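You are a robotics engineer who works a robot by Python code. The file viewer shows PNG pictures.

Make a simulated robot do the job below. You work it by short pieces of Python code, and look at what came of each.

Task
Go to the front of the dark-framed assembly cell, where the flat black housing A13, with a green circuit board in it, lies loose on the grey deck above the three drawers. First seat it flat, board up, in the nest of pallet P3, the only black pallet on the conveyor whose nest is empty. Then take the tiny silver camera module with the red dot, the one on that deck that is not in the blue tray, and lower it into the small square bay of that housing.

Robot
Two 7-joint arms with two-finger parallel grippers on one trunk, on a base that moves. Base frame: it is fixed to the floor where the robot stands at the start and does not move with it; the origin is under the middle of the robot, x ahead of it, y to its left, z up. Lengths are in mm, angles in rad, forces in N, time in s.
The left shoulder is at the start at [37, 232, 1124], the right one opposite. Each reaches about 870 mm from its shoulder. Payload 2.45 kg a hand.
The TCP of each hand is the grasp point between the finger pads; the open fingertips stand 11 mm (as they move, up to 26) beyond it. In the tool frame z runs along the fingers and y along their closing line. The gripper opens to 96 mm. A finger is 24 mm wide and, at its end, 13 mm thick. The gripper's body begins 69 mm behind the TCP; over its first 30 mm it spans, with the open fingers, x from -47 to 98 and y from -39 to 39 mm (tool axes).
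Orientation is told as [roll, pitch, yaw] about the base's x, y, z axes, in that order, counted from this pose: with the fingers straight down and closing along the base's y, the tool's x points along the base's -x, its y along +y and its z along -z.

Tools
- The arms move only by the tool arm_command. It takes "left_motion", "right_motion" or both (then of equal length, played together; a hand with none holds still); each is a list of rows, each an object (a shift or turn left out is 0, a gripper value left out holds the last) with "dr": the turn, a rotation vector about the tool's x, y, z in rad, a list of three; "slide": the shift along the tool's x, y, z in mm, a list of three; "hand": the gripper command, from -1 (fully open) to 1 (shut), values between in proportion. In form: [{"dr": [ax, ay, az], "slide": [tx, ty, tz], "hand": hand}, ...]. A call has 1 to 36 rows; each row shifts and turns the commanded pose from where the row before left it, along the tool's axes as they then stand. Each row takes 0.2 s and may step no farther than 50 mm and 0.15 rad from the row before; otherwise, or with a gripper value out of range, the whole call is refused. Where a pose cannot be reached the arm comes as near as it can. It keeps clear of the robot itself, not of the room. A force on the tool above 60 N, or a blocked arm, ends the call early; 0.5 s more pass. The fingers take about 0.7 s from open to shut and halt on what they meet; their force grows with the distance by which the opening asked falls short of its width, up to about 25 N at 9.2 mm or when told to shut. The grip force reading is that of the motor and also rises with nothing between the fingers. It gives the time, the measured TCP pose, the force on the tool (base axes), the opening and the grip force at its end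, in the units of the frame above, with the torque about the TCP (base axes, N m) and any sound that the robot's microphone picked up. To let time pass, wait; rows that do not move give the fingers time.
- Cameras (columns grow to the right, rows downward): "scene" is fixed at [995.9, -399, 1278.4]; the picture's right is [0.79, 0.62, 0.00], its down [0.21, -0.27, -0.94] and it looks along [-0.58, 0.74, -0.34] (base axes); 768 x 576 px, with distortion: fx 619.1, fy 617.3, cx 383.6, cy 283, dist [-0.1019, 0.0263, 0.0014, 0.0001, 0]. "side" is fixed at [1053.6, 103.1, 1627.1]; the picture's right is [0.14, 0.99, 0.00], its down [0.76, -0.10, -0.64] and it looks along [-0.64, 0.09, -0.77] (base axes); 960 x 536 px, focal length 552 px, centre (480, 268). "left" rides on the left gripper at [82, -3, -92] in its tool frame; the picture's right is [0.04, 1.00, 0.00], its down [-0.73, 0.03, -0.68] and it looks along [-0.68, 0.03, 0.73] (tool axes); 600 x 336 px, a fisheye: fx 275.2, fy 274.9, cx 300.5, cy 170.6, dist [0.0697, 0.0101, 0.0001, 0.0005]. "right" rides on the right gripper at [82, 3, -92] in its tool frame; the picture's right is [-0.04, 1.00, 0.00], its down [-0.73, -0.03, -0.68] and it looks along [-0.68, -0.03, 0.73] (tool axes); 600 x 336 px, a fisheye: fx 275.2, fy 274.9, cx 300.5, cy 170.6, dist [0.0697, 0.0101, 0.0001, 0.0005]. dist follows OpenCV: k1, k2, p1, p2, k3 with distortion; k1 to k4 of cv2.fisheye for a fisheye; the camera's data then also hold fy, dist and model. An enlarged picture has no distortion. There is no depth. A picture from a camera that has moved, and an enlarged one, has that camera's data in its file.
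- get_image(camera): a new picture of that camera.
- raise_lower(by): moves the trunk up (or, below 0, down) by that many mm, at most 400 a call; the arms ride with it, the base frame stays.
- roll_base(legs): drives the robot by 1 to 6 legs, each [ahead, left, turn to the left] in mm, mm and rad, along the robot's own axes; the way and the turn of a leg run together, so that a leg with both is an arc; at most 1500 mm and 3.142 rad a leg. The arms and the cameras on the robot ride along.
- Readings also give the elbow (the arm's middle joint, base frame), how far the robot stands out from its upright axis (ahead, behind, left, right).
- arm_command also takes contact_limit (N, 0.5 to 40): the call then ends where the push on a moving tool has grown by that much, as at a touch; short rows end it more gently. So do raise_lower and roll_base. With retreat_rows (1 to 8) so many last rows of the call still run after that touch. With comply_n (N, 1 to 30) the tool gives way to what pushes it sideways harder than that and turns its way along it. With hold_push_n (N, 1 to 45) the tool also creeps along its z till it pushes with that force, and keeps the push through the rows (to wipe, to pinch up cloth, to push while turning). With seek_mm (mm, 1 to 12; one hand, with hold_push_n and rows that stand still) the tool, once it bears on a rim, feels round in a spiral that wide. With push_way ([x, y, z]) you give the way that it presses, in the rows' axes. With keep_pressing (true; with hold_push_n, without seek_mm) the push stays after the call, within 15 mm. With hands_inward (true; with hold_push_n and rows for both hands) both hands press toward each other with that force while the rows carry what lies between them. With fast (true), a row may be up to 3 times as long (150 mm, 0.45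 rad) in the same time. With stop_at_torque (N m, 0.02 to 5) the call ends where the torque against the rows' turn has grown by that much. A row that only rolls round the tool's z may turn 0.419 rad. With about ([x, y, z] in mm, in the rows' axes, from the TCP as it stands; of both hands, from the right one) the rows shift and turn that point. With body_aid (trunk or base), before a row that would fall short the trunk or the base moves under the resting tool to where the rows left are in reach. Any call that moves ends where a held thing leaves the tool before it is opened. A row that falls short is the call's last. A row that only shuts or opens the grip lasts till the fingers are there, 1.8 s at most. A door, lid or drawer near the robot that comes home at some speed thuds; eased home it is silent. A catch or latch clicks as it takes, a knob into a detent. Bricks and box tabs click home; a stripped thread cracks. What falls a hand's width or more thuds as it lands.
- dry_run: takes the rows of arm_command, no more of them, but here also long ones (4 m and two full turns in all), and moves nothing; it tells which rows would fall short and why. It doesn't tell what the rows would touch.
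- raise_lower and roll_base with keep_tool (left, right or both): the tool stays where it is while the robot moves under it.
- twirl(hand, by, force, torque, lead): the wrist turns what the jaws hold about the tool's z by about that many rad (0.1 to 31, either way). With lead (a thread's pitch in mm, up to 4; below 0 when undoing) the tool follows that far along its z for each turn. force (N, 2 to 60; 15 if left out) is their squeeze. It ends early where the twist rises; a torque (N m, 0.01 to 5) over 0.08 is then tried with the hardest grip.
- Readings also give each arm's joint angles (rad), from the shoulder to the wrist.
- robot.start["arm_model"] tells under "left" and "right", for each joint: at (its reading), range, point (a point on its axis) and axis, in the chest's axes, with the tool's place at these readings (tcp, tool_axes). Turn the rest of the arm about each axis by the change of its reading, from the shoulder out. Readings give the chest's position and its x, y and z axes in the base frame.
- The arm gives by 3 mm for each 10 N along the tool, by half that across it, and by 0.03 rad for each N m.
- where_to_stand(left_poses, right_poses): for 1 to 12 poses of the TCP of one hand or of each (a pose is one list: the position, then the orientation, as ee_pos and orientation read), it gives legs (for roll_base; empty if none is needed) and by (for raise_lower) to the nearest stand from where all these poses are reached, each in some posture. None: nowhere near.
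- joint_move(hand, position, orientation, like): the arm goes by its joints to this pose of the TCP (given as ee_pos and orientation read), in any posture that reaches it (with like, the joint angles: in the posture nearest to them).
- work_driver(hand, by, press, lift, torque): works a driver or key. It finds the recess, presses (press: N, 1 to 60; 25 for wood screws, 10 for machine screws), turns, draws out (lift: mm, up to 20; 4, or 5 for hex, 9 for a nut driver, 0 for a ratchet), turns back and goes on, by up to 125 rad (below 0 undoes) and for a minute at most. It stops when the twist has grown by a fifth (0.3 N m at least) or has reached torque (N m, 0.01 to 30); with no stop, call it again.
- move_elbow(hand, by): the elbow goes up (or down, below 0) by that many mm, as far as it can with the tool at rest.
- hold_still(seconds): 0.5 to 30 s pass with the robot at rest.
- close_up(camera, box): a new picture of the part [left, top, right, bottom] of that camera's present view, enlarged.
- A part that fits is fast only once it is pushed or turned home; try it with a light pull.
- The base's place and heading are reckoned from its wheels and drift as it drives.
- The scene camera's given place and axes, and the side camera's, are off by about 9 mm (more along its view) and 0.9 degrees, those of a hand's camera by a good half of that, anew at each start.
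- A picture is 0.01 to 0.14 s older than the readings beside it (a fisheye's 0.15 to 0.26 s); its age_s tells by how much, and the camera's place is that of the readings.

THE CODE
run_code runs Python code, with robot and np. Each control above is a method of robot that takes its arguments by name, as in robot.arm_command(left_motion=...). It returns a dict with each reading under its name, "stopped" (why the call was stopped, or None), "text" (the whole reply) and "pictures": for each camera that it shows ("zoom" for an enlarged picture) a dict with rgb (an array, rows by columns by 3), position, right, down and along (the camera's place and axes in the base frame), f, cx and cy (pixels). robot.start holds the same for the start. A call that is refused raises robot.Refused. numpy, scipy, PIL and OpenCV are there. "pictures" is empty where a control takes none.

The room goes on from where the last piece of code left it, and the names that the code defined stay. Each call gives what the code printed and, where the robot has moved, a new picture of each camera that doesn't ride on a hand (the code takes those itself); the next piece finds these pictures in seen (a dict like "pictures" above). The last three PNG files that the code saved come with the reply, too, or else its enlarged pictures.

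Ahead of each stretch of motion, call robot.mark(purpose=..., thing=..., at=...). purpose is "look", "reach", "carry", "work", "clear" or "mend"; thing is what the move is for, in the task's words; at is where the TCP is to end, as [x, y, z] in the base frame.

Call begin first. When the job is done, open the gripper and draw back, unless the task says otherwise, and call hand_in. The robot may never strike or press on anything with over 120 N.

Request:
begin()

```text
The code runs in /workdir/runs/start0.
clock: 0.0
left_ee_pos: [281.1, 260.6, 1201.4]
left_orientation: [-0.002, 0.001, 0.0]
left_contact_force: [-0.2, -0.1, -0.3]
left_ft_torque: [-0.01, -0.01, 0.01]
left_opening: 96.0
left_grip_force: 0.1
left_joint angles: [0.028, 2.222, 0.78, 2.128, -0.654, 1.693, -2.234]
left_elbow: [70.8, 491.5, 1345.6]
right_ee_pos: [383.4, -20.4, 1199.2]
right_orientation: [0.003, 0.003, 0.0]
right_contact_force: [0.3, 0.5, 0.1]
right_ft_torque: [0.02, -0.01, -0.01]
right_opening: 95.9
right_grip_force: 0.0
right_joint angles: [2.037, 0.291, -1.168, 1.662, -1.117, 2.009, -1.592]
right_elbow: [343.8, -305.1, 1261.7]
trunk travel left (down, up): [-293.0, 274.0]
robot x, y, heading: [0.2, -2.1, 0.007]
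stands out: [442.0, 275.0, 574.0, 373.0]
chest position: [20.2, 2.6, 1124.5]
chest axes: [[0.9963, -0.0001, -0.0855], [0.0, 1.0, -0.0016], [0.0855, 0.0016, 0.9963]]
at 0 s; pictures: scene, side
```

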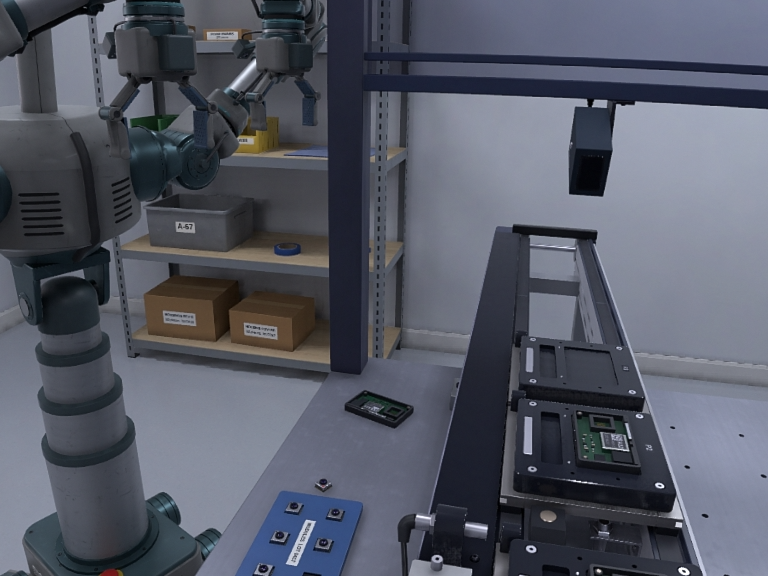

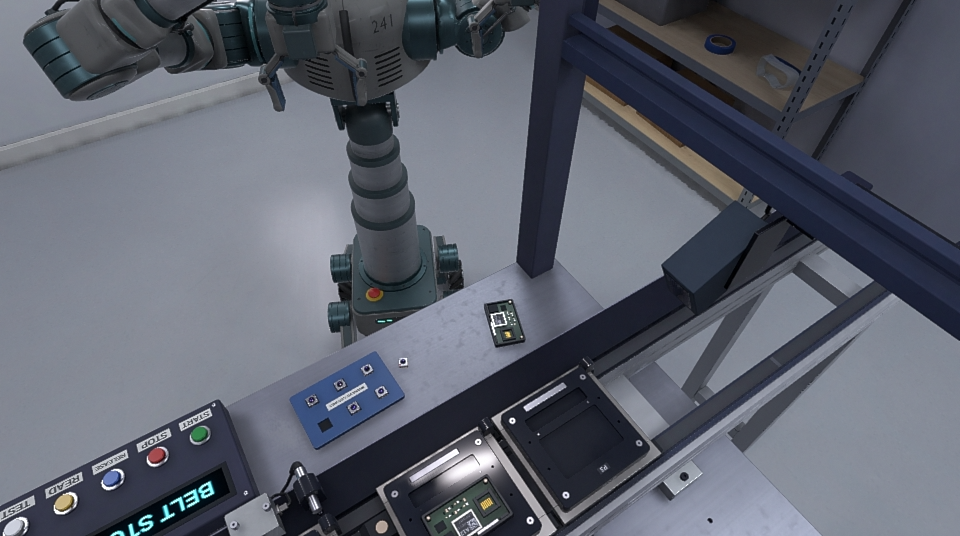

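```python
from PIL import Image
import cv2
print(robot.start.keys())
for k,v in robot.start['pictures'].items():
    print(k,{a:b for a,b in v.items() if a!='rgb'})
print(robot.start['arm_model'])
def save(p,name):
    Image.fromarray(np.asarray(p['rgb']).astype(np.uint8)).save(name)
Z={}
def zoom(cam,box,name):
    r=robot.close_up(camera=cam,box=box)
    p=r['pictures']['zoom']; Z[name]=p; save(p,name+'.png')
    print(name,p['rgb'].shape,{a:b for a,b in p.items() if a!='rgb'})
    return p
zoom('side',[450,280,560,365],'s_h')
zoom('side',[480,350,680,530],'s_p')
zoom('side',[360,335,440,405],'s_m')
```

```text
dict_keys(['stopped', 'text', 'clock', 'left_ee_pos', 'left_orientation', 'left_contact_force', 'left_ft_torque', 'left_opening', 'left_grip_force', 'left_joint angles', 'left_elbow', 'right_ee_pos', 'right_orientation', 'right_contact_force', 'right_ft_torque', 'right_opening', 'right_grip_force', 'right_joint angles', 'right_elbow', 'trunk travel left (down, up)', 'robot x, y, heading', 'stands out', 'chest position', 'chest axes', 'pictures', 'arm_model'])
scene {'position': array([ 995.9, -399. , 1278.4]), 'right': array([0.7861, 0.6181, 0.    ]), 'down': array([ 0.2097, -0.2667, -0.9407]), 'along': array([-0.5815,  0.7395, -0.3392]), 'f': 619.1, 'cx': 383.6, 'cy': 283.0, 'fy': 617.3, 'dist': array([-1.019e-01,  2.630e-02,  1.400e-03,  1.000e-04,  0.000e+00]), 'model': 'radial', 'age_s': 0.02}
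right {'position': array([ 300.1,  -17.6, 1293.1]), 'right': array([0.0411, 0.9992, 0.0011]), 'down': array([ 0.7352, -0.0309,  0.6772]), 'along': array([ 0.6767, -0.027 , -0.7358]), 'f': 275.2, 'cx': 300.5, 'cy': 170.6, 'fy': 274.9, 'dist': array([0.0697, 0.0101, 0.0001, 0.0005]), 'model': 'fisheye', 'age_s': 0.226}
left {'position': array([ 199.9,  256.5, 1293.1]), 'right': array([-0.0402,  0.9992, -0.0011]), 'down': array([0.7342, 0.0303, 0.6782]), 'along': array([ 0.6778,  0.0265, -0.7348]), 'f': 275.2, 'cx': 300.5, 'cy': 170.6, 'fy': 274.9, 'dist': array([0.0697, 0.0101, 0.0001, 0.0005]), 'model': 'fisheye', 'age_s': 0.211}
side {'position': array([1053.6,  103.1, 1627.1]), 'right': array([0.1369, 0.9906, 0.    ]), 'down': array([ 0.7578, -0.1047, -0.644 ]), 'along': array([-0.638 ,  0.0881, -0.765 ]), 'f': 552.1, 'cx': 480.0, 'cy': 268.0, 'age_s': 0.025}
{'left': {'at': [0.02827, 2.22146, 0.78069, 2.12738, -0.65432, 1.69245, -2.23437], 'range': [[-1.15192, 2.96706], [-0.40143, 2.56563], [-2.56563, 2.56563], [0.03491, 2.51327], [-2.86234, 2.86234], [-2.00713, 2.00713], [-3.00197, 3.00197]], 'point': [[16.2, 159.6, 1.3], [16.2, 230.6, 1.4], [14.2, 312.4, 63.9], [30.7, 490.3, 227.3], [101.9, 424.7, 269.9], [230.8, 256.1, 307.2], [235.6, 256.2, 252.4]], 'axis': [[0.0001, -1.0, -0.0016], [0.9995, 0.0001, 0.0316], [0.0192, -0.7947, -0.6067], [0.7212, 0.4313, -0.5421], [-0.5982, 0.7824, -0.1732], [0.7849, 0.6156, 0.0703], [-0.0878, -0.0018, 0.9961]], 'slides': [False, False, False, False, False, False, False], 'tcp': [248.9, 256.5, 101.4], 'tool_axes': [[-0.9961, 0.0005, -0.0878], [0.0003, 1.0, 0.0018], [0.0878, 0.0018, -0.9961]]}, 'right': {'at': [2.0361, 0.2906, -1.16745, 1.66086, -1.11649, 2.00957, -1.59104], 'range': [[-1.15192, 2.96706], [-0.40143, 2.56563], [-2.56563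, 2.56563], [0.03491, 2.51327], [-2.86234, 2.86234], [-2.00713, 2.00713], [-3.00197, 3.00197]], 'point': [[16.2, -163.2, 0.8], [16.2, -234.2, 0.6], [104.3, -263.8, 45.2], [311.4, -306.0, 163.3], [335.5, -220.7, 221.3], [331.3, -26.3, 313.9], [336.1, -26.0, 259.1]], 'axis': [[0.0001, -1.0, -0.0016], [0.4517, 0.0015, -0.8922], [0.8548, -0.2871, 0.4323], [-0.5157, -0.3773, 0.7692], [-0.0193, 0.9027, 0.4298], [-0.996, 0.0203, -0.0873], [0.0874, 0.0056, -0.9962]], 'slides': [False, False, False, False, False, False, False], 'tcp': [349.4, -25.1, 108.1], 'tool_axes': [[-0.9962, 0.0, -0.0874], [-0.0005, 1.0, 0.0056], [0.0874, 0.0056, -0.9962]]}}
s_h (536, 960, 3) {'position': array([1053.6,  103.1, 1627.1]), 'right': array([0.1369, 0.9906, 0.    ]), 'down': array([ 0.7578, -0.1047, -0.644 ]), 'along': array([-0.638 ,  0.0881, -0.765 ]), 'f': 3481.5, 'cx': 322.4, 'cy': -75.7, 'age_s': 0.025}
s_p (536, 960, 3) {'position': array([1053.6,  103.1, 1627.1]), 'right': array([0.1369, 0.9906, 0.    ]), 'down': array([ 0.7578, -0.1047, -0.644 ]), 'along': array([-0.638 ,  0.0881, -0.765 ]), 'f': 1644.0, 'cx': 182.2, 'cy': -244.2, 'age_s': 0.025}
s_m (536, 960, 3) {'position': array([1053.6,  103.1, 1627.1]), 'right': array([0.1369, 0.9906, 0.    ]), 'down': array([ 0.7578, -0.1047, -0.644 ]), 'along': array([-0.638 ,  0.0881, -0.765 ]), 'f': 4227.5, 'cx': 1092.6, 'cy': -513.0, 'age_s': 0.025}
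at 0 s; pictures: s_h.png, s_p.png, s_m.png
```

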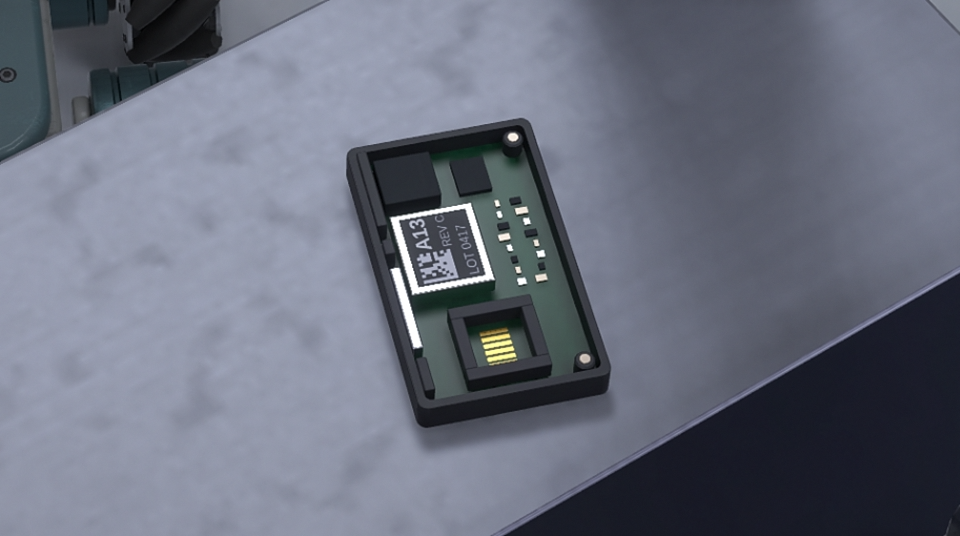

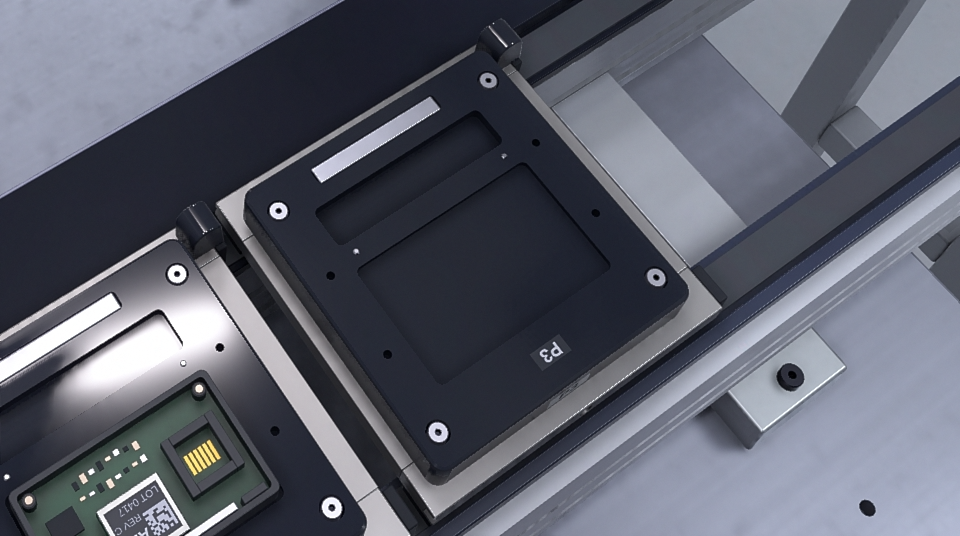

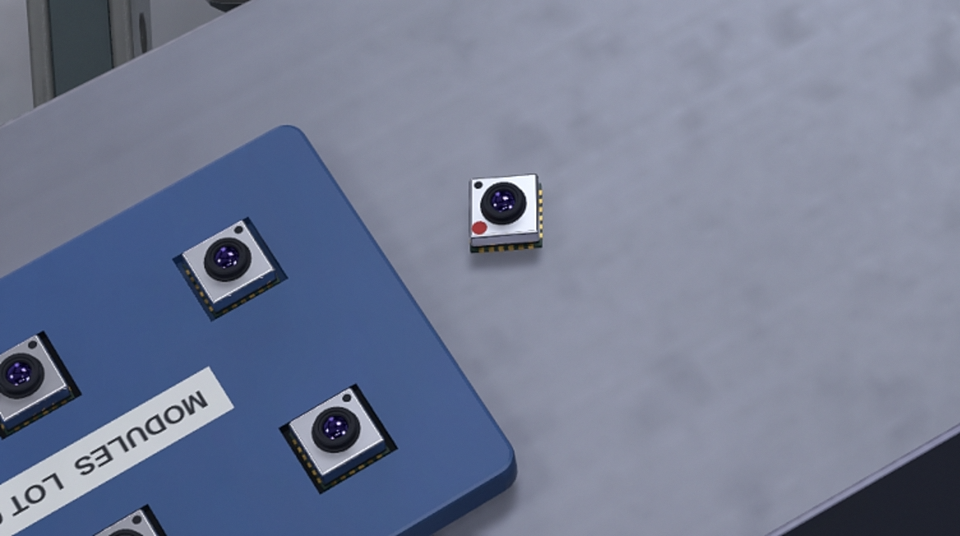

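```python
zoom('scene',[330,370,430,445],'c_h')
zoom('scene',[500,315,660,435],'c_p')
zoom('scene',[280,455,380,530],'c_m')
```

```text
c_h (576, 768, 3) {'position': array([ 995.9, -399. , 1278.4]), 'right': array([0.7861, 0.6181, 0.    ]), 'down': array([ 0.2097, -0.2667, -0.9407]), 'along': array([-0.5815,  0.7395, -0.3392]), 'f': 4681.2, 'cx': 411.4, 'cy': -660.7, 'age_s': 0.02}
c_p (576, 768, 3) {'position': array([ 995.9, -399. , 1278.4]), 'right': array([0.7861, 0.6181, 0.    ]), 'down': array([ 0.2097, -0.2667, -0.9407]), 'along': array([-0.5815,  0.7395, -0.3392]), 'f': 2852.7, 'cx': -538.6, 'cy': -146.1, 'age_s': 0.02}
c_m (576, 768, 3) {'position': array([ 995.9, -399. , 1278.4]), 'right': array([0.7861, 0.6181, 0.    ]), 'down': array([ 0.2097, -0.2667, -0.9407]), 'along': array([-0.5815,  0.7395, -0.3392]), 'f': 4551.6, 'cx': 785.1, 'cy': -1277.1, 'age_s': 0.02}
at 0 s; pictures: c_h.png, c_p.png, c_m.png
```

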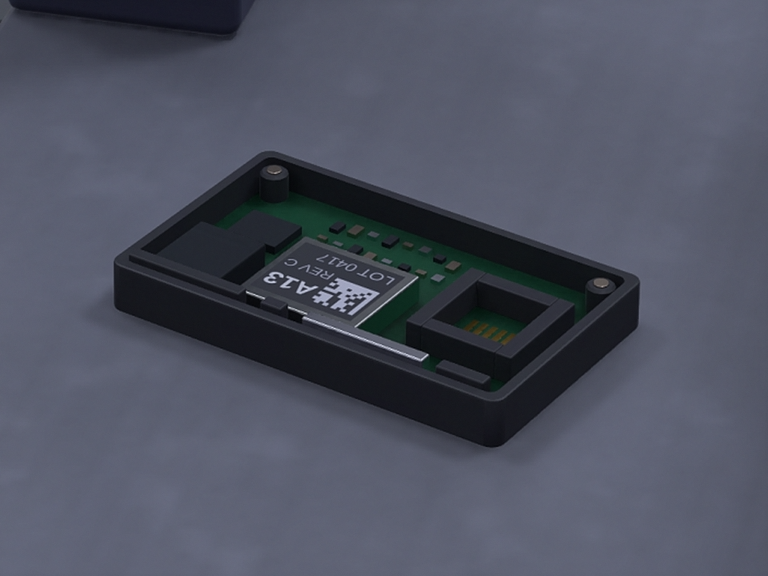

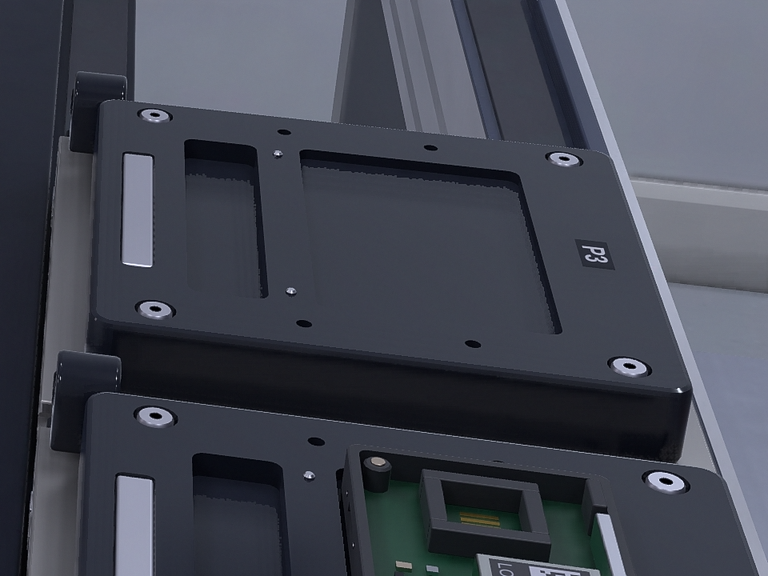

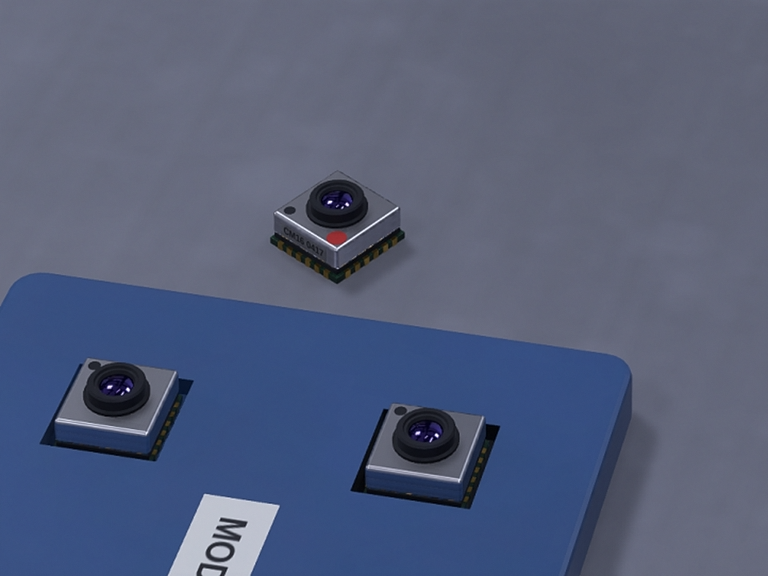

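```python
def ray(p,uv):
    uv=np.array(uv,float)
    f=p['f'];fy=p.get('fy',f)
    K=np.array([[f,0,p['cx']],[0,fy,p['cy']],[0,0,1]])
    m=p.get('model')
    if m=='fisheye':
        xy=cv2.fisheye.undistortPoints(uv.reshape(1,1,2),K,np.array(p['dist'],float)).ravel()
    elif m=='radial':
        xy=cv2.undistortPoints(uv.reshape(1,1,2),K,np.array(p['dist'],float)).ravel()
    else:
        xy=[(uv[0]-p['cx'])/f,(uv[1]-p['cy'])/fy]
    d=p['right']*xy[0]+p['down']*xy[1]+p['along']
    return np.array(p['position'],float),d/np.linalg.norm(d)
def tri(*obs):
    A=np.zeros((3,3));b=np.zeros(3);rs=[ray(p,uv) for p,uv in obs]
    for o,d in rs:
        M=np.eye(3)-np.outer(d,d);A+=M;b+=M@o
    x=np.linalg.solve(A,b)
    return x,[np.linalg.norm(np.cross(x-o,d)) for o,d in rs]
def onz(p,uv,z):
    o,d=ray(p,uv);return o+d*(z-o[2])/d[2]
def proj(p,X):
    v=np.array(X,float)-p['position'];c=np.array([v@p['right'],v@p['down'],v@p['along']])
    f=p['f'];fy=p.get('fy',f);K=np.array([[f,0,p['cx']],[0,fy,p['cy']],[0,0,1]])
    m=p.get('model')
    if m=='fisheye':
        return cv2.fisheye.projectPoints(c.reshape(1,1,3),np.zeros(3),np.zeros(3),K,np.array(p['dist'],float))[0].ravel()
    if m=='radial':
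        return cv2.projectPoints(c.reshape(1,1,3),np.zeros(3),np.zeros(3),K,np.array(p['dist'],float))[0].ravel()
    return np.array([f*c[0]/c[2]+p['cx'],fy*c[1]/c[2]+p['cy']])
np.set_printoptions(precision=2,suppress=True,linewidth=150)
pairs={'h_boss1':('s_h',(513,137),'c_h',(274,170)),
'h_boss2':('s_h',(585,358),'c_h',(601,283)),
'h_c1':('s_h',(345,150),'c_h',(110,259)),
'h_c2':('s_h',(528,117),'c_h',(269,148)),
'h_c3':('s_h',(612,373),'c_h',(644,277)),
'h_c4':('s_h',(418,411),'c_h',(496,404)),
'p_s1':('s_p',(488,80),'c_p',(154,115)),
'p_s2':('s_p',(279,210),'c_p',(155,309)),
'p_s3':('s_p',(438,432),'c_p',(629,367)),
'p_s4':('s_p',(656,277),'c_p',(564,158)),
'p_b1':('s_p',(504,156),'c_p',(278,153)),
'p_b2':('s_p',(357,251),'c_p',(291,291)),
'n1':('s_p',(523,161),'c_p',(299,149)),
'n2':('s_p',(356,268),'c_p',(316,306)),
'n3':('s_p',(441,385),'c_p',(564,336)),
'n4':('s_p',(612,266),'c_p',(520,172)),
'm_red':('s_m',(479.5,228),'c_m',(337,238)),
'm_blk':('s_m',(478.5,185),'c_m',(289.5,210)),
'm_lens':('s_m',(503,201),'c_m',(337,199)),
'm_base':('s_m',(471,254),'c_m',(337,283)),
't1':('s_m',(238,230),'c_m',(94.5,365.5)),
't2':('s_m',(346.5,398),'c_m',(400,410.5)),
}
P={}
for k,(a,u,b,v) in pairs.items():
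    P[k],e=tri((Z[a],u),(Z[b],v));print(k,P[k],np.array(e))
r=robot.get_image(camera='right');R0=r['pictures']['right'];save(R0,'r0.png')
r=robot.get_image(camera='left');L0=r['pictures']['left'];save(L0,'l0.png')
```

```text
h_boss1 [452.65 243.87 796.35] [2.06 2.06]
h_boss2 [530.61 250.69 795.47] [1.49 1.49]
h_c1 [452.77 193.58 799.34] [2.08 2.08]
h_c2 [446.5  249.5  796.85] [2.19 2.19]
h_c3 [536.49 257.21 795.76] [1.26 1.26]
h_c4 [542.74 200.97 797.82] [1.34 1.34]
p_s1 [695.73 298.19 935.95] [0.86 0.86]
p_s2 [747.52 188.92 939.1 ] [0.73 0.73]
p_s3 [847.65 236.73 935.94] [1.22 1.22]
p_s4 [796.22 346.83 933.16] [0.79 0.79]
p_b1 [734.17 295.35 936.33] [0.33 0.33]
p_b2 [769.89 219.42 938.16] [0.18 0.18]
n1 [737.02 303.59 935.16] [0.15 0.15]
n2 [777.11 217.56 937.29] [0.25 0.25]
n3 [829.96 242.47 935.88] [0.55 0.55]
n4 [789.65 329.07 934.04] [0.29 0.29]
m_red [561.22  34.06 799.96] [2.04 2.04]
m_blk [550.25  34.36 799.99] [2.11 2.11]
m_lens [555.98  39.7  801.57] [2.02 2.02]
m_base [563.78  31.32 793.98] [1.83 1.83]
t1 [559.66 -17.84 808.09] [2.37 2.37]
t2 [602.91   4.46 806.98] [1.8 1.8]
at 0 s; pictures: r0.png, l0.png
```

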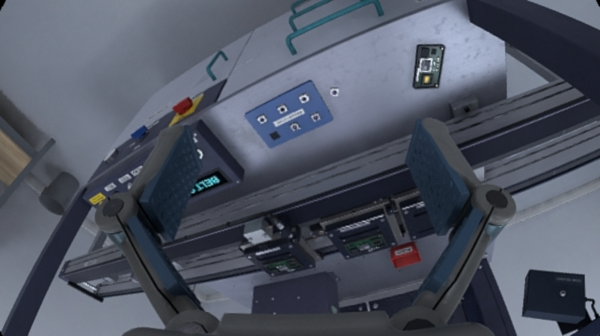

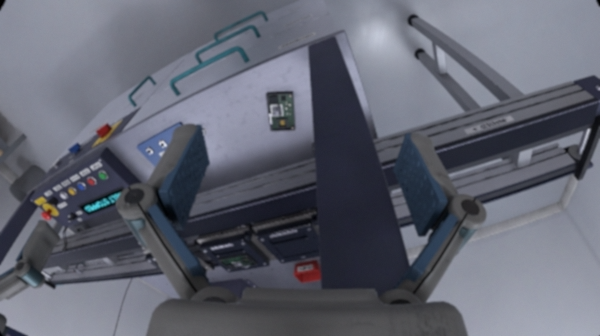

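```python
zoom('scene',[320,0,768,336],'c_top')
zoom('side',[480,0,960,330],'s_top')
zoom('side',[360,400,600,536],'s_p4')
```

```text
c_top (576, 768, 3) {'position': array([ 995.9, -399. , 1278.4]), 'right': array([0.79, 0.62, 0.  ]), 'down': array([ 0.21, -0.27, -0.94]), 'along': array([-0.58,  0.74, -0.34]), 'f': 999.5, 'cx': 107.2, 'cy': 487.3, 'age_s': 0.02}
s_top (536, 960, 3) {'position': array([1053.6,  103.1, 1627.1]), 'right': array([0.14, 0.99, 0.  ]), 'down': array([ 0.76, -0.1 , -0.64]), 'along': array([-0.64,  0.09, -0.77]), 'f': 896.7, 'cx': 180.4, 'cy': 435.3, 'age_s': 0.025}
s_p4 (536, 960, 3) {'position': array([1053.6,  103.1, 1627.1]), 'right': array([0.14, 0.99, 0.  ]), 'down': array([ 0.76, -0.1 , -0.64]), 'along': array([-0.64,  0.09, -0.77]), 'f': 2175.9, 'cx': 480.0, 'cy': -520.2, 'age_s': 0.025}
at 0 s; pictures: c_top.png, s_top.png, s_p4.png
```

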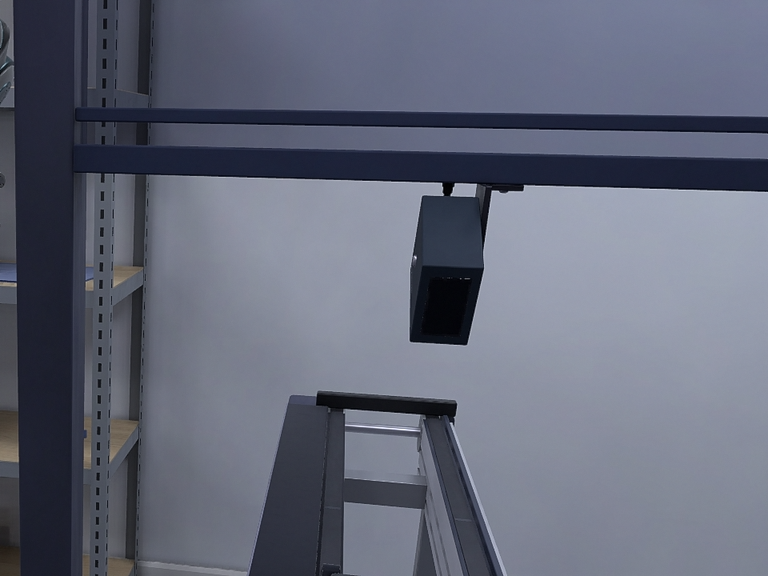

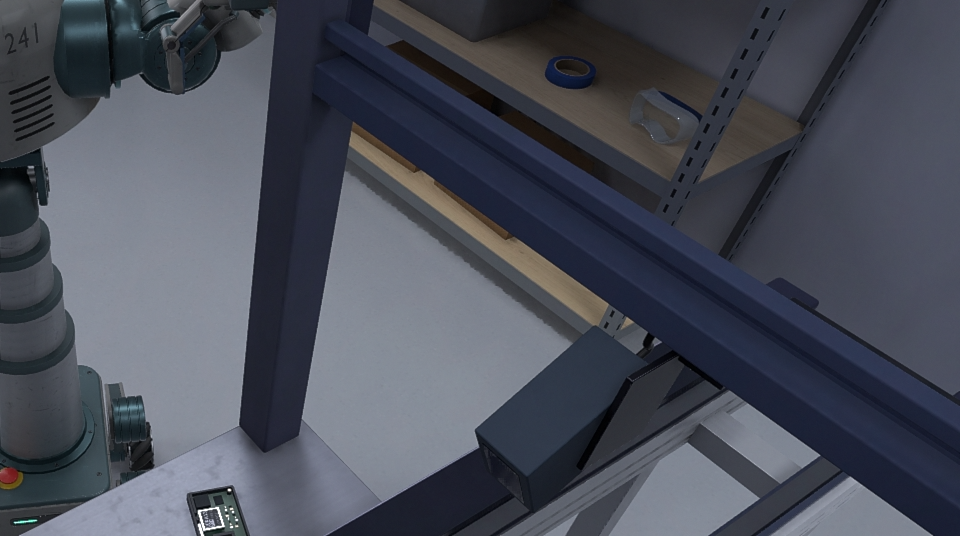

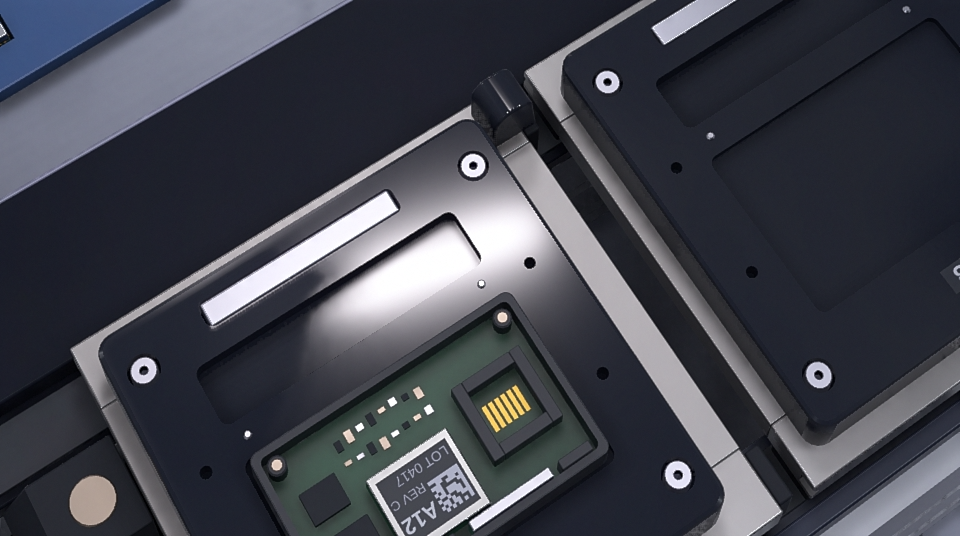

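```python
th=np.arctan2(*( (P['p_s3']-P['p_s2']+P['p_s4']-P['p_s1'])[[1,0]] ));print(np.degrees(th))
d=(P['p_s1']-P['p_s2']+P['p_s4']-P['p_s3']);print(np.degrees(np.arctan2(d[1],d[0]))-90)
th=np.radians(25.4)
U=np.array([np.cos(th),np.sin(th),0]);V=np.array([-np.sin(th),np.cos(th),0])
def cell(x): return np.array([x@U,x@V,x[2]])
S=robot.start['pictures']
o={'post_bot_a':tri((S['side'],(532,279)),(S['scene'],(360,375))),
'post_bot_b':tri((S['side'],(516,262)),(S['scene'],(331,371))),
'beam_low':tri((Z['s_top'],(313,93)),(Z['c_top'],(73,172))),
'rd1':tri((Z['s_top'],(476,431)),(Z['c_top'],(421,265))),
'rd2':tri((Z['s_top'],(527,475)),(Z['c_top'],(484,268))),
'rd3':tri((Z['s_top'],(530,509)),(Z['c_top'],(467,345))),
'rd4':tri((Z['s_top'],(594,326)),(Z['c_top'],(422,196))),
}
for k,(x,e) in o.items(): print(k,x,cell(x),np.array(e))
for k in P: print(k,cell(P[k]))
for uv in [(516,262),(340,349),(225,402),(604,308),(526,354),(556,260)]:
    print(uv,cell(onz(S['side'],uv,789)))
for uv in [(330,372),(200,575),(463,368),(432,520)]:
    print(uv,cell(onz(S['scene'],uv,789)))
print('stopper',cell(tri((Z['s_p'],(500,28)),(Z['c_p'],(102,78)))[0]))
print('panel corner',cell(tri((S['side'],(219,400)),(R0,(205,121)))[0]))
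for uv in [(497,227),(425,525),(515,230),(496,510)]:
    print([cell(onz(S['scene'],uv,z)) for z in (880,900,920)])
for uv in [(604,308),(526,354),(330,470)]:
    print([cell(onz(S['side'],uv,z)) for z in (880,900,920)])
zoom('right',[220,20,520,290],'r0z')
```

```text
25.676027877745966
25.195937015134533
post_bot_a [395.83 297.58 784.97] [485.21  99.03 784.97] [2.19 2.19]
post_bot_b [351.61 273.85 788.18] [435.08  96.56 788.18] [2.7 2.7]
beam_low [ 398.46  305.06 1245.59] [ 490.8   104.66 1245.59] [6.28 6.28]
rd1 [ 707.87  345.57 1182.  ] [ 787.67    8.54 1182.  ] [2.24 2.24]
rd2 [ 747.61  364.84 1181.42] [ 831.83    8.89 1181.42] [3.19 3.19]
rd3 [ 732.31  393.15 1117.29] [ 830.16   41.03 1117.29] [3.69 3.69]
rd4 [ 669.96  427.31 1227.27] [ 788.49   98.64 1227.27] [3.75 3.75]
h_boss1 [513.5   26.14 796.35]
h_boss2 [586.85  -1.14 795.47]
h_c1 [492.04 -19.34 799.34]
h_c2 [510.36  33.86 796.85]
h_c3 [594.95   2.22 795.76]
h_c4 [576.48 -51.25 797.82]
p_s1 [756.38 -29.05 935.95]
p_s2 [ 756.29 -149.98  939.1 ]
p_s3 [ 867.25 -149.74  935.94]
p_s4 [868.02 -28.22 933.16]
p_b1 [789.89 -48.11 936.33]
p_b2 [ 789.59 -132.03  938.16]
n1 [796.   -41.89 935.16]
n2 [ 795.31 -136.8   937.29]
n3 [ 853.73 -136.97  935.88]
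n4 [854.47 -41.45 934.04]
m_red [ 521.58 -209.96  799.96]
m_blk [ 511.8  -204.98  799.99]
m_lens [ 519.27 -202.62  801.57]
m_base [ 522.71 -213.53  793.98]
t1 [ 497.91 -256.18  808.09]
t2 [ 546.54 -254.58  806.98]
(516, 262) [432.39  97.1  789.  ]
(340, 349) [ 426.7  -281.12  789.  ]
(225, 402) [ 416.81 -481.4   789.  ]
(604, 308) [614.97 168.48 789.  ]
(526, 354) [615.15 -12.49 789.  ]
(556, 260) [472.16 167.38 789.  ]
(330, 372) [438.12  88.38 789.  ]
(200, 575) [ 440.22 -364.82  789.  ]
(463, 368) [653.1  151.56 789.  ]
(432, 520) [ 658.03 -228.29  789.  ]
stopper [740.16  -7.39 937.27]
panel corner [ 432.45 -474.52  812.82]
[array([672.67, 766.08, 880.  ]), array([675.48, 688.08, 900.  ]), array([678.28, 610.09, 920.  ])]
[array([ 665.89, -340.29,  880.  ]), array([ 669.03, -362.74,  900.  ]), array([ 672.17, -385.2 ,  920.  ])]
[array([718.53, 746.64, 880.  ]), array([719.03, 669.62, 900.  ]), array([719.53, 592.6 , 920.  ])]
[array([ 728.38, -305.97,  880.  ]), array([ 728.38, -330.15,  900.  ]), array([ 728.39, -354.33,  920.  ])]
[array([656.34, 111.23, 880.  ]), array([665.43,  98.64, 900.  ]), array([674.52,  86.06, 920.  ])]
[array([656.5 , -50.09, 880.  ]), array([665.58, -58.36, 900.  ]), array([674.67, -66.62, 920.  ])]
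[array([ 657.34, -379.29,  880.  ]), array([ 666.41, -378.74,  900.  ]), array([ 675.47, -378.19,  920.  ])]
r0z (600, 600, 3) {'position': array([ 300.1,  -17.6, 1293.1]), 'right': array([0.04, 1.  , 0.  ]), 'down': array([ 0.74, -0.03,  0.68]), 'along': array([ 0.68, -0.03, -0.74]), 'f': 433.8, 'cx': 141.1, 'cy': 337.1, 'age_s': 0.226}
at 0 s; pictures: r0z.png
```

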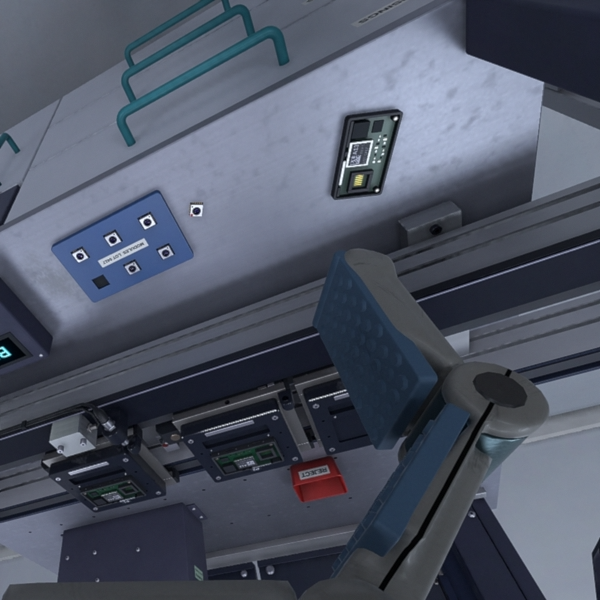

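```python
def base(c): return U*c[0]+V*c[1]+np.array([0,0,c[2]])
poses=[[495,225,800,0,0,np.radians(5)],[783,273,945,0,0,np.radians(115.4)],[783,273,1000,0,0,np.radians(115.4)],[556,40,810,0,0,np.radians(90)],[772,297,960,0,0,np.radians(115.4)]]
print(robot.where_to_stand(right_poses=poses)['text'])
print(robot.where_to_stand(left_poses=poses)['text'])
zoom('scene',[60,0,340,210],'c_hand')
zoom('side',[300,210,490,360],'s_base')
zoom('side',[0,0,420,160],'s_hand')
```

```text
legs: [[75.0, 0.0, 0.0], [0.0, 0.0, 1.571]]
by: 0.0
legs: [[150.0, -75.0, 0.0], [0.0, 0.0, -0.524]]
by: 100.0
c_hand (576, 768, 3) {'position': array([ 995.9, -399. , 1278.4]), 'right': array([0.79, 0.62, 0.  ]), 'down': array([ 0.21, -0.27, -0.94]), 'along': array([-0.58,  0.74, -0.34]), 'f': 1582.0, 'cx': 874.3, 'cy': 763.5, 'age_s': 0.02}
s_base (536, 960, 3) {'position': array([1053.6,  103.1, 1627.1]), 'right': array([0.14, 0.99, 0.  ]), 'down': array([ 0.76, -0.1 , -0.64]), 'along': array([-0.64,  0.09, -0.77]), 'f': 1972.8, 'cx': 783.7, 'cy': 207.3, 'age_s': 0.025}
s_hand (536, 960, 3) {'position': array([1053.6,  103.1, 1627.1]), 'right': array([0.14, 0.99, 0.  ]), 'down': array([ 0.76, -0.1 , -0.64]), 'along': array([-0.64,  0.09, -0.77]), 'f': 1261.9, 'cx': 1097.1, 'cy': 612.6, 'age_s': 0.025}
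at 0 s; pictures: scene, side, c_hand.png, s_base.png, s_hand.png
```

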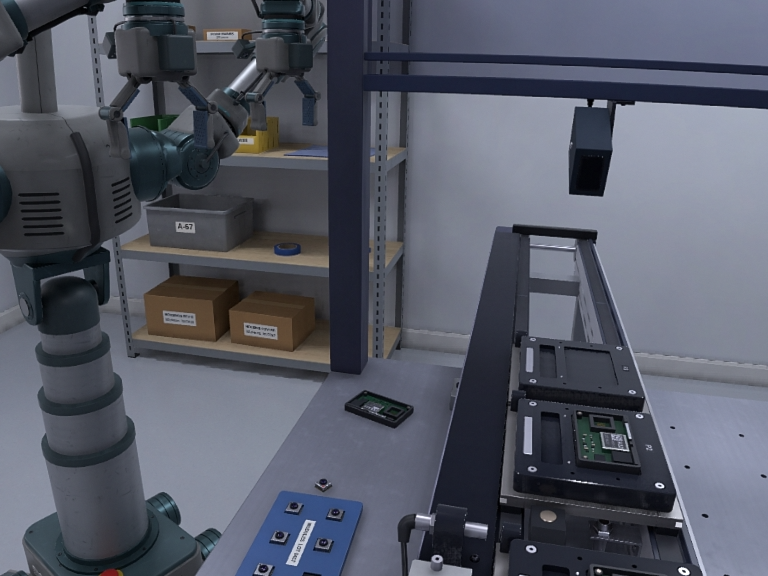

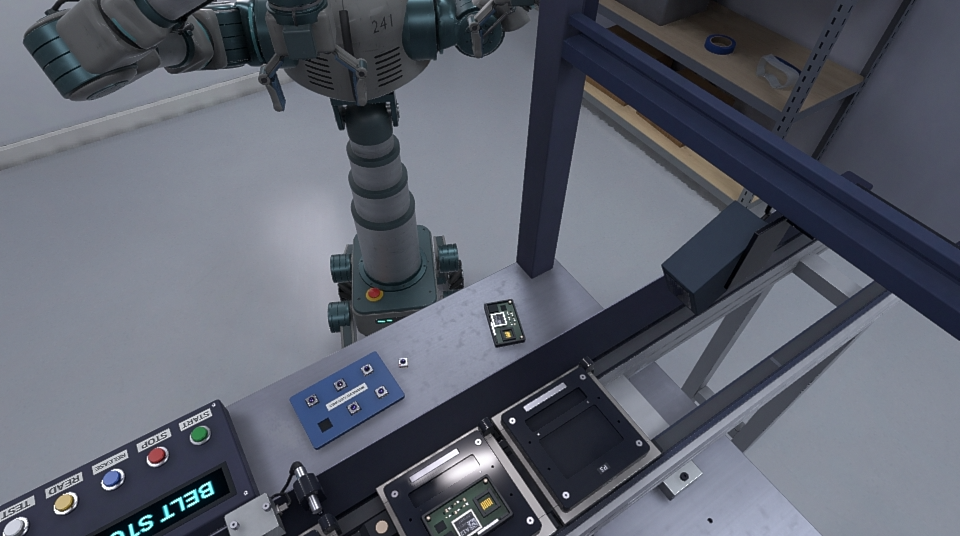

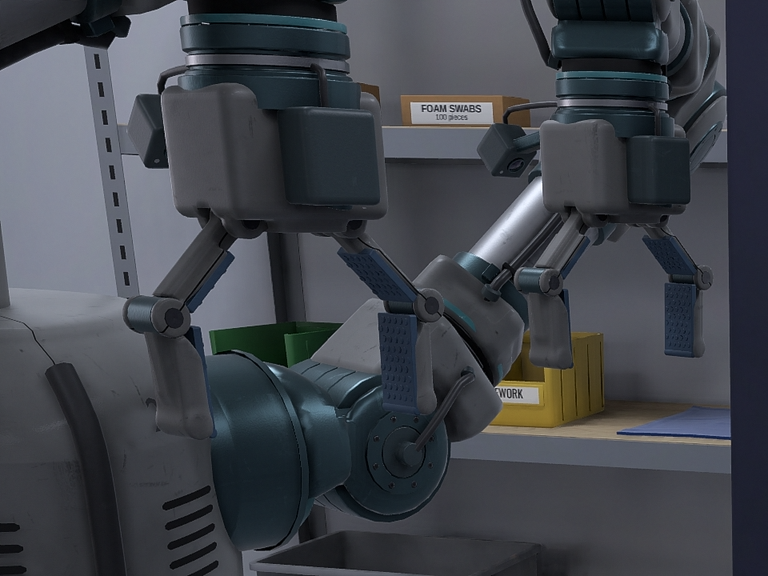

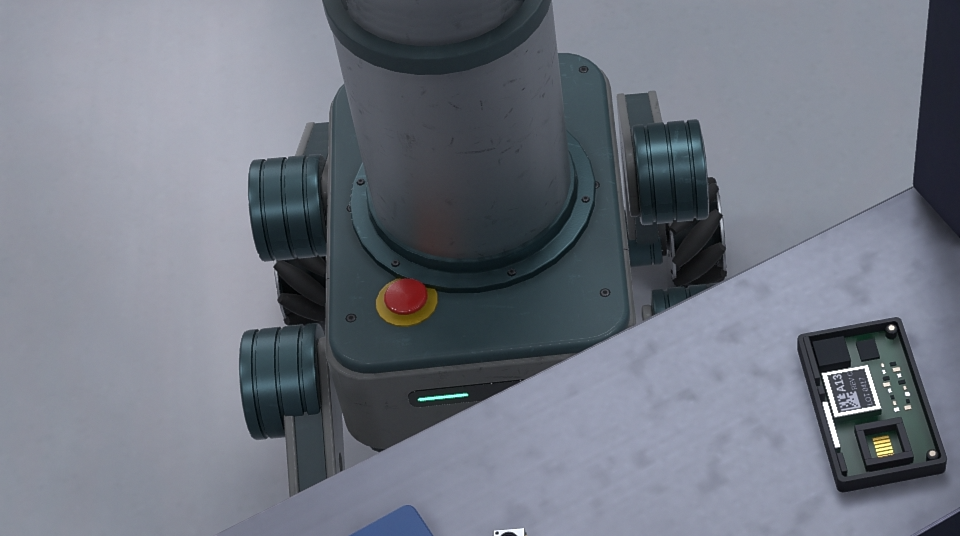

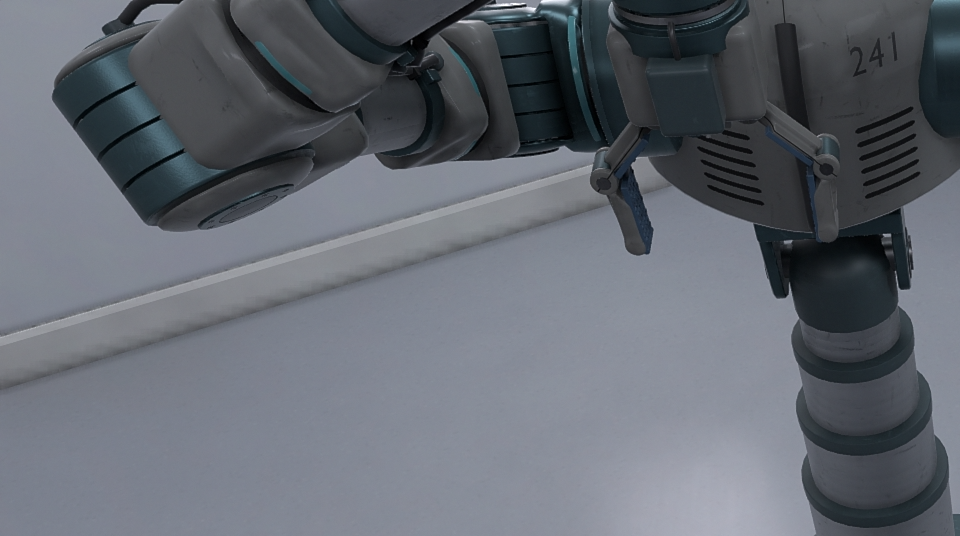

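```python
from scipy.spatial.transform import Rotation as Rot
from scipy.optimize import least_squares
for uv,z in [((725,245),60),((277,290),60),((240,380),250),((706,170),250)]:
    print(onz(Z['s_base'],uv,z))
# drawer handles and cabinet front
print('handle',[ (cell(x),e) for x,e in [tri((R0,(288,38)),(L0,(172,82))),tri((R0,(294,52)),(L0,(177,94))),tri((R0,(380,14)),(L0,(245,59)))]])
print('housing from hand cams',tri((R0,(427,65)),(L0,(277,110))), tri((Z['s_h'],(442,248)),(Z['c_h'],(330,285))))
AM=robot.start['arm_model']
def fk(side,q):
    m=AM[side];R=np.eye(3);t=np.zeros(3);pts=[];axs=[]
    for i in range(7):
        a=np.array(m['axis'][i]);a=a/np.linalg.norm(a);p=np.array(m['point'][i])
        pts.append(R@p+t);axs.append(R@a)
        Ri=Rot.from_rotvec(a*(q[i]-m['at'][i])).as_matrix()
        t=R@(p-Ri@p)+t;R=R@Ri
    return R@np.array(m['tcp'])+t,R@np.array(m['tool_axes']).T,np.array(pts),np.array(axs)
R00=np.diag([-1.,1,-1])
def RfromO(o): return Rot.from_euler('xyz',o).as_matrix()@R00
def OfromR(R): return Rot.from_matrix(R@R00.T).as_euler('xyz')
C0=np.array(robot.start['chest position']);CA0=np.array(robot.start['chest axes']).T
p,R,pts,_=fk('right',robot.start['right_joint angles']);print(CA0@p+C0,OfromR(CA0@R),(CA0@pts.T).T+C0)
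def chest(x,y,h,dz=0):
    Rz=Rot.from_euler('z',h).as_matrix();return Rz@C0+np.array([x,y,dz]),Rz@CA0
def ik(side,ch,pos,R,q0):
    C,CA=ch;rg=np.array(AM[side]['range']);q0=np.array(q0)
    def f(q):
        p,Rq,_,_=fk(side,q)
        return np.r_[(CA@p+C-pos),300*Rot.from_matrix((CA@Rq).T@R).as_rotvec(),1.0*(q-q0),0.15*(q-rg.mean(1))/(rg[:,1]-rg[:,0])*4]
    s=least_squares(f,np.clip(q0,rg[:,0]+1e-3,rg[:,1]-1e-3),bounds=(rg[:,0],rg[:,1]))
    return s.x,np.linalg.norm(s.fun[:6])
def sim(side,ch,wps,n=8):
    q=np.array(robot.start[side+'_joint angles']);C,CA=ch
    p,R,_,_=fk(side,q);p=CA@p+C;o=OfromR(CA@R)
    for w in wps:
        w=np.array(w,float)
        for s in np.linspace(0,1,n+1)[1:]:
            q,e=ik(side,ch,p+(w[:3]-p)*s,RfromO(o+(w[3:]-o)*s),q)
        p=w[:3];o=w[3:]
        _,_,pts,axs=fk(side,q);pts=(CA@pts.T).T+C
        print('  err %.1f'%e,q,'sh',cell(pts[1]).round(),'el',cell(pts[3]).round(),'wr',cell(pts[5]).round(),'ax6',cell(CA@axs[5]))
dg=np.radians
wps=[[495,225,800,0,0,dg(5)],[783,273,1000,0,0,dg(115.4)],[783,273,950,0,0,dg(115.4)],[556,40,810,0,0,dg(90)],[772,297,965,0,0,dg(115.4)]]
for side,cu,cv,h in [('right',60,0,45),('right',120,-50,65),('right',130,100,0),('right',150,-100,80),('left',80,-450,-25.4),('left',130,-350,0)]:
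    b=base([cu,cv,0]);print(side,cu,cv,h,b);sim(side,chest(b[0],b[1],th+dg(h)),wps)
```

```text
[-211.67  217.26   60.  ]
[-215.51 -234.69   60.  ]
[  31.91 -222.28  250.  ]
[-149.53  196.51  250.  ]
handle [(array([ 401.55, -245.33,  692.16]), [np.float64(3.4911342249249215), np.float64(3.4911342249247577)]), (array([ 432.54, -247.45,  702.17]), [np.float64(3.0141804854986196), np.float64(3.014180485498621)]), (array([433.04, -48.56, 705.07]), [np.float64(0.7399580133964102), np.float64(0.7399580133963987)])]
housing from hand cams (array([485.62, 219.36, 802.41]), [np.float64(0.4306027943495732), np.float64(0.43060279434975696)]) (array([489.27, 216.73, 796.24]), [np.float64(2.214830947262577), np.float64(2.2148309472625365)])
[ 377.47  -22.41 1202.42] [ 0. -0.  0.] [[  36.41 -160.6  1124.17]
 [  36.39 -231.6  1124.09]
 [ 127.93 -261.18 1161.12]
 [ 344.27 -303.3  1261.31]
 [ 373.14 -217.85 1316.86]
 [ 376.7   -23.22 1409.01]
 [ 376.88  -23.03 1354.  ]]
right 60 0 45 [54.2  25.74  0.  ]
  err 0.0 [ 1.27  1.4  -1.56  2.24 -1.86  1.33 -1.12] sh [ 249. -138. 1124.] el [ 543. -316. 1092.] wr [ 544.   -9. 1007.] ax6 [-1.   -0.09 -0.  ]
  err 193.1 [ 2.57  1.24 -2.57  1.87 -1.68  1.4  -3.  ] sh [ 250. -138. 1124.] el [ 544. -295. 1209.] wr [ 670.   -7. 1160.] ax6 [-0.92  0.24 -0.32]
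  err 183.6 [ 2.43  1.24 -2.57  1.85 -1.76  1.3  -3.  ] sh [ 250. -138. 1124.] el [ 552. -288. 1195.] wr [ 677.   -8. 1109.] ax6 [-0.92  0.2  -0.33]
  err 0.0 [-0.07  2.25 -0.93  2.4  -1.85  0.36 -2.77] sh [ 249. -138. 1124.] el [ 483. -304. 1316.] wr [ 519. -202. 1017.] ax6 [-1.    0.07 -0.  ]
  err 166.3 [-0.46  2.57 -0.38  1.93 -1.61  0.25 -3.  ] sh [ 249. -138. 1124.] el [ 508. -157. 1351.] wr [ 669.  -67. 1092.] ax6 [-0.89 -0.06 -0.45]
right 120 -50 65 [129.85   6.31   0.  ]
  err 7.9 [ 0.77  1.73 -1.28  2.51 -1.98  1.13 -0.76] sh [ 345. -115. 1124.] el [ 652. -269. 1150.] wr [ 551.   -5. 1003.] ax6 [-0.9  -0.44  0.01]
  err 147.8 [-0.05  2.57 -0.97  2.19 -1.67  0.19 -3.  ] sh [ 345. -115. 1124.] el [ 556. -154. 1394.] wr [ 701.  -89. 1118.] ax6 [-0.92 -0.09 -0.39]
  err 15.9 [-0.42  2.57 -1.02  1.66 -2.86 -0.79 -1.75] sh [ 345. -115. 1124.] el [ 596.  -70. 1356.] wr [ 836. -100. 1149.] ax6 [-0.18 -0.98 -0.03]
  err 34.3 [ 0.3   2.26 -1.71  2.51 -2.62  0.23 -2.16] sh [ 345. -115. 1124.] el [ 583. -277. 1315.] wr [ 554. -220. 1003.] ax6 [-0.86 -0.52  0.03]
  err 29.9 [-0.44  2.57 -0.98  1.6  -2.86 -0.85 -1.71] sh [ 345. -115. 1124.] el [ 598.  -66. 1354.] wr [ 847.  -82. 1157.] ax6 [-0.14 -0.99 -0.05]
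right 130 100 0 [ 74.54 146.1    0.  ]
  err 0.0 [ 1.4   0.63 -1.63  1.98 -1.84  1.46 -1.42] sh [ 166. -132. 1124.] el [ 451. -311. 1049.] wr [ 544.   -9. 1007.] ax6 [-0.98  0.2  -0.  ]
  err 217.2 [ 2.31  0.32 -2.57  1.77 -1.71  0.65 -3.  ] sh [ 166. -132. 1124.] el [ 444. -223. 1307.] wr [ 625.  -49. 1112.] ax6 [-0.84  0.1  -0.54]
  err 203.8 [ 2.22  0.32 -2.57  1.73 -1.75  0.63 -3.  ] sh [ 166. -132. 1124.] el [ 459. -223. 1282.] wr [ 633.  -52. 1076.] ax6 [-0.85  0.08 -0.51]
  err 32.5 [ 2.14  0.93 -2.57  2.2  -1.77  0.95 -3.  ] sh [ 166. -132. 1124.] el [ 373. -396. 1203.] wr [ 499. -177. 1010.] ax6 [-0.94  0.34 -0.07]
  err 204.3 [ 2.25  0.27 -2.57  1.72 -1.7   0.62 -3.  ] sh [ 166. -132. 1124.] el [ 457. -206. 1293.] wr [ 631.  -34. 1089.] ax6 [-0.85  0.08 -0.52]
right 150 -100 80 [178.39 -25.99   0.  ]
  err 37.2 [ 0.54  1.89 -1.26  2.51 -2.    0.89 -0.57] sh [ 384. -104. 1124.] el [ 710. -189. 1199.] wr [578.  12. 990.] ax6 [-0.8  -0.6   0.06]
  err 136.6 [ 1.86  2.11 -1.39  2.15 -1.54  2.01 -3.  ] sh [ 384. -104. 1124.] el [ 665. -303. 1099.] wr [ 731.  -13. 1213.] ax6 [-0.99  0.15 -0.08]
  err 3.9 [-0.22  2.57 -1.34  1.86 -2.86 -0.69 -1.77] sh [ 384. -104. 1124.] el [ 608.  -56. 1382.] wr [ 828.  -91. 1154.] ax6 [-0.2  -0.98 -0.  ]
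  err 55.2 [ 0.79  2.44 -2.3   2.51 -2.5   0.27 -2.45] sh [ 384. -104. 1124.] el [ 590. -319. 1299.] wr [ 568. -238.  992.] ax6 [-0.97 -0.24  0.06]
  err 17.6 [-0.24  2.57 -1.29  1.8  -2.86 -0.75 -1.72] sh [ 384. -104. 1124.] el [ 609.  -47. 1379.] wr [ 840.  -70. 1161.] ax6 [-0.15 -0.99 -0.02]
left 80 -450 -25.4 [ 265.29 -372.19    0.  ]
  err 8.2 [ 0.94  1.93 -1.46  1.95 -1.57  0.96 -3.  ] sh [ 213. -255. 1124.] el [ 295.   74. 1186.] wr [ 541.  -17. 1006.] ax6 [0.46 0.89 0.02]
  err 0.0 [ 1.59  1.01 -1.02  0.72 -1.98  1.86 -1.49] sh [ 213. -255. 1124.] el [ 516.  -92. 1127.] wr [ 824.  -89. 1207.] ax6 [0.08 1.   0.  ]
  err 0.0 [ 1.48  1.04 -1.04  0.77 -1.91  1.77 -1.46] sh [ 213. -255. 1124.] el [ 510.  -82. 1105.] wr [ 824.  -89. 1157.] ax6 [0.11 0.99 0.  ]
  err 0.0 [ 0.91  1.65 -1.24  2.29 -1.81  1.23 -0.88] sh [ 213. -255. 1124.] el [ 367.   53. 1131.] wr [ 519. -202. 1017.] ax6 [ 0.91  0.42 -0.  ]
  err 0.0 [ 1.53  1.04 -1.04  0.67 -1.95  1.78 -1.55] sh [ 213. -255. 1124.] el [ 512.  -85. 1116.] wr [ 825.  -63. 1172.] ax6 [0.02 1.   0.  ]
left 130 -350 0 [ 267.56 -260.41    0.  ]
  err 0.0 [-0.93  2.21  0.44  2.   -1.51  0.84 -2.65] sh [ 166. -117. 1124.] el [ 364.  150. 1216.] wr [ 544.   -9. 1007.] ax6 [0.75 0.66 0.  ]
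  err 61.1 [-1.15  2.57  1.17  1.09 -1.23  1.4  -1.13] sh [ 166. -117. 1124.] el [ 456.   47. 1213.] wr [ 755.  -64. 1206.] ax6 [0.43 0.9  0.01]
  err 64.6 [-1.15  2.57  1.03  1.14 -1.17  1.27 -1.12] sh [ 166. -117. 1124.] el [ 457.   48. 1209.] wr [ 752.  -62. 1163.] ax6 [0.43 0.9  0.01]
  err 2.8 [-1.15  2.57  0.82  2.12 -1.61  0.94 -0.57] sh [ 166. -117. 1124.] el [ 456.   51. 1204.] wr [ 519. -199. 1018.] ax6 [0.99 0.12 0.  ]
  err 56.3 [-1.15  2.57  1.04  1.06 -1.17  1.32 -1.19] sh [ 166. -117. 1124.] el [ 457.   48. 1209.] wr [ 760.  -43. 1175.] ax6 [0.37 0.93 0.01]
at 0 s; pictures: none, as the robot has not moved
```

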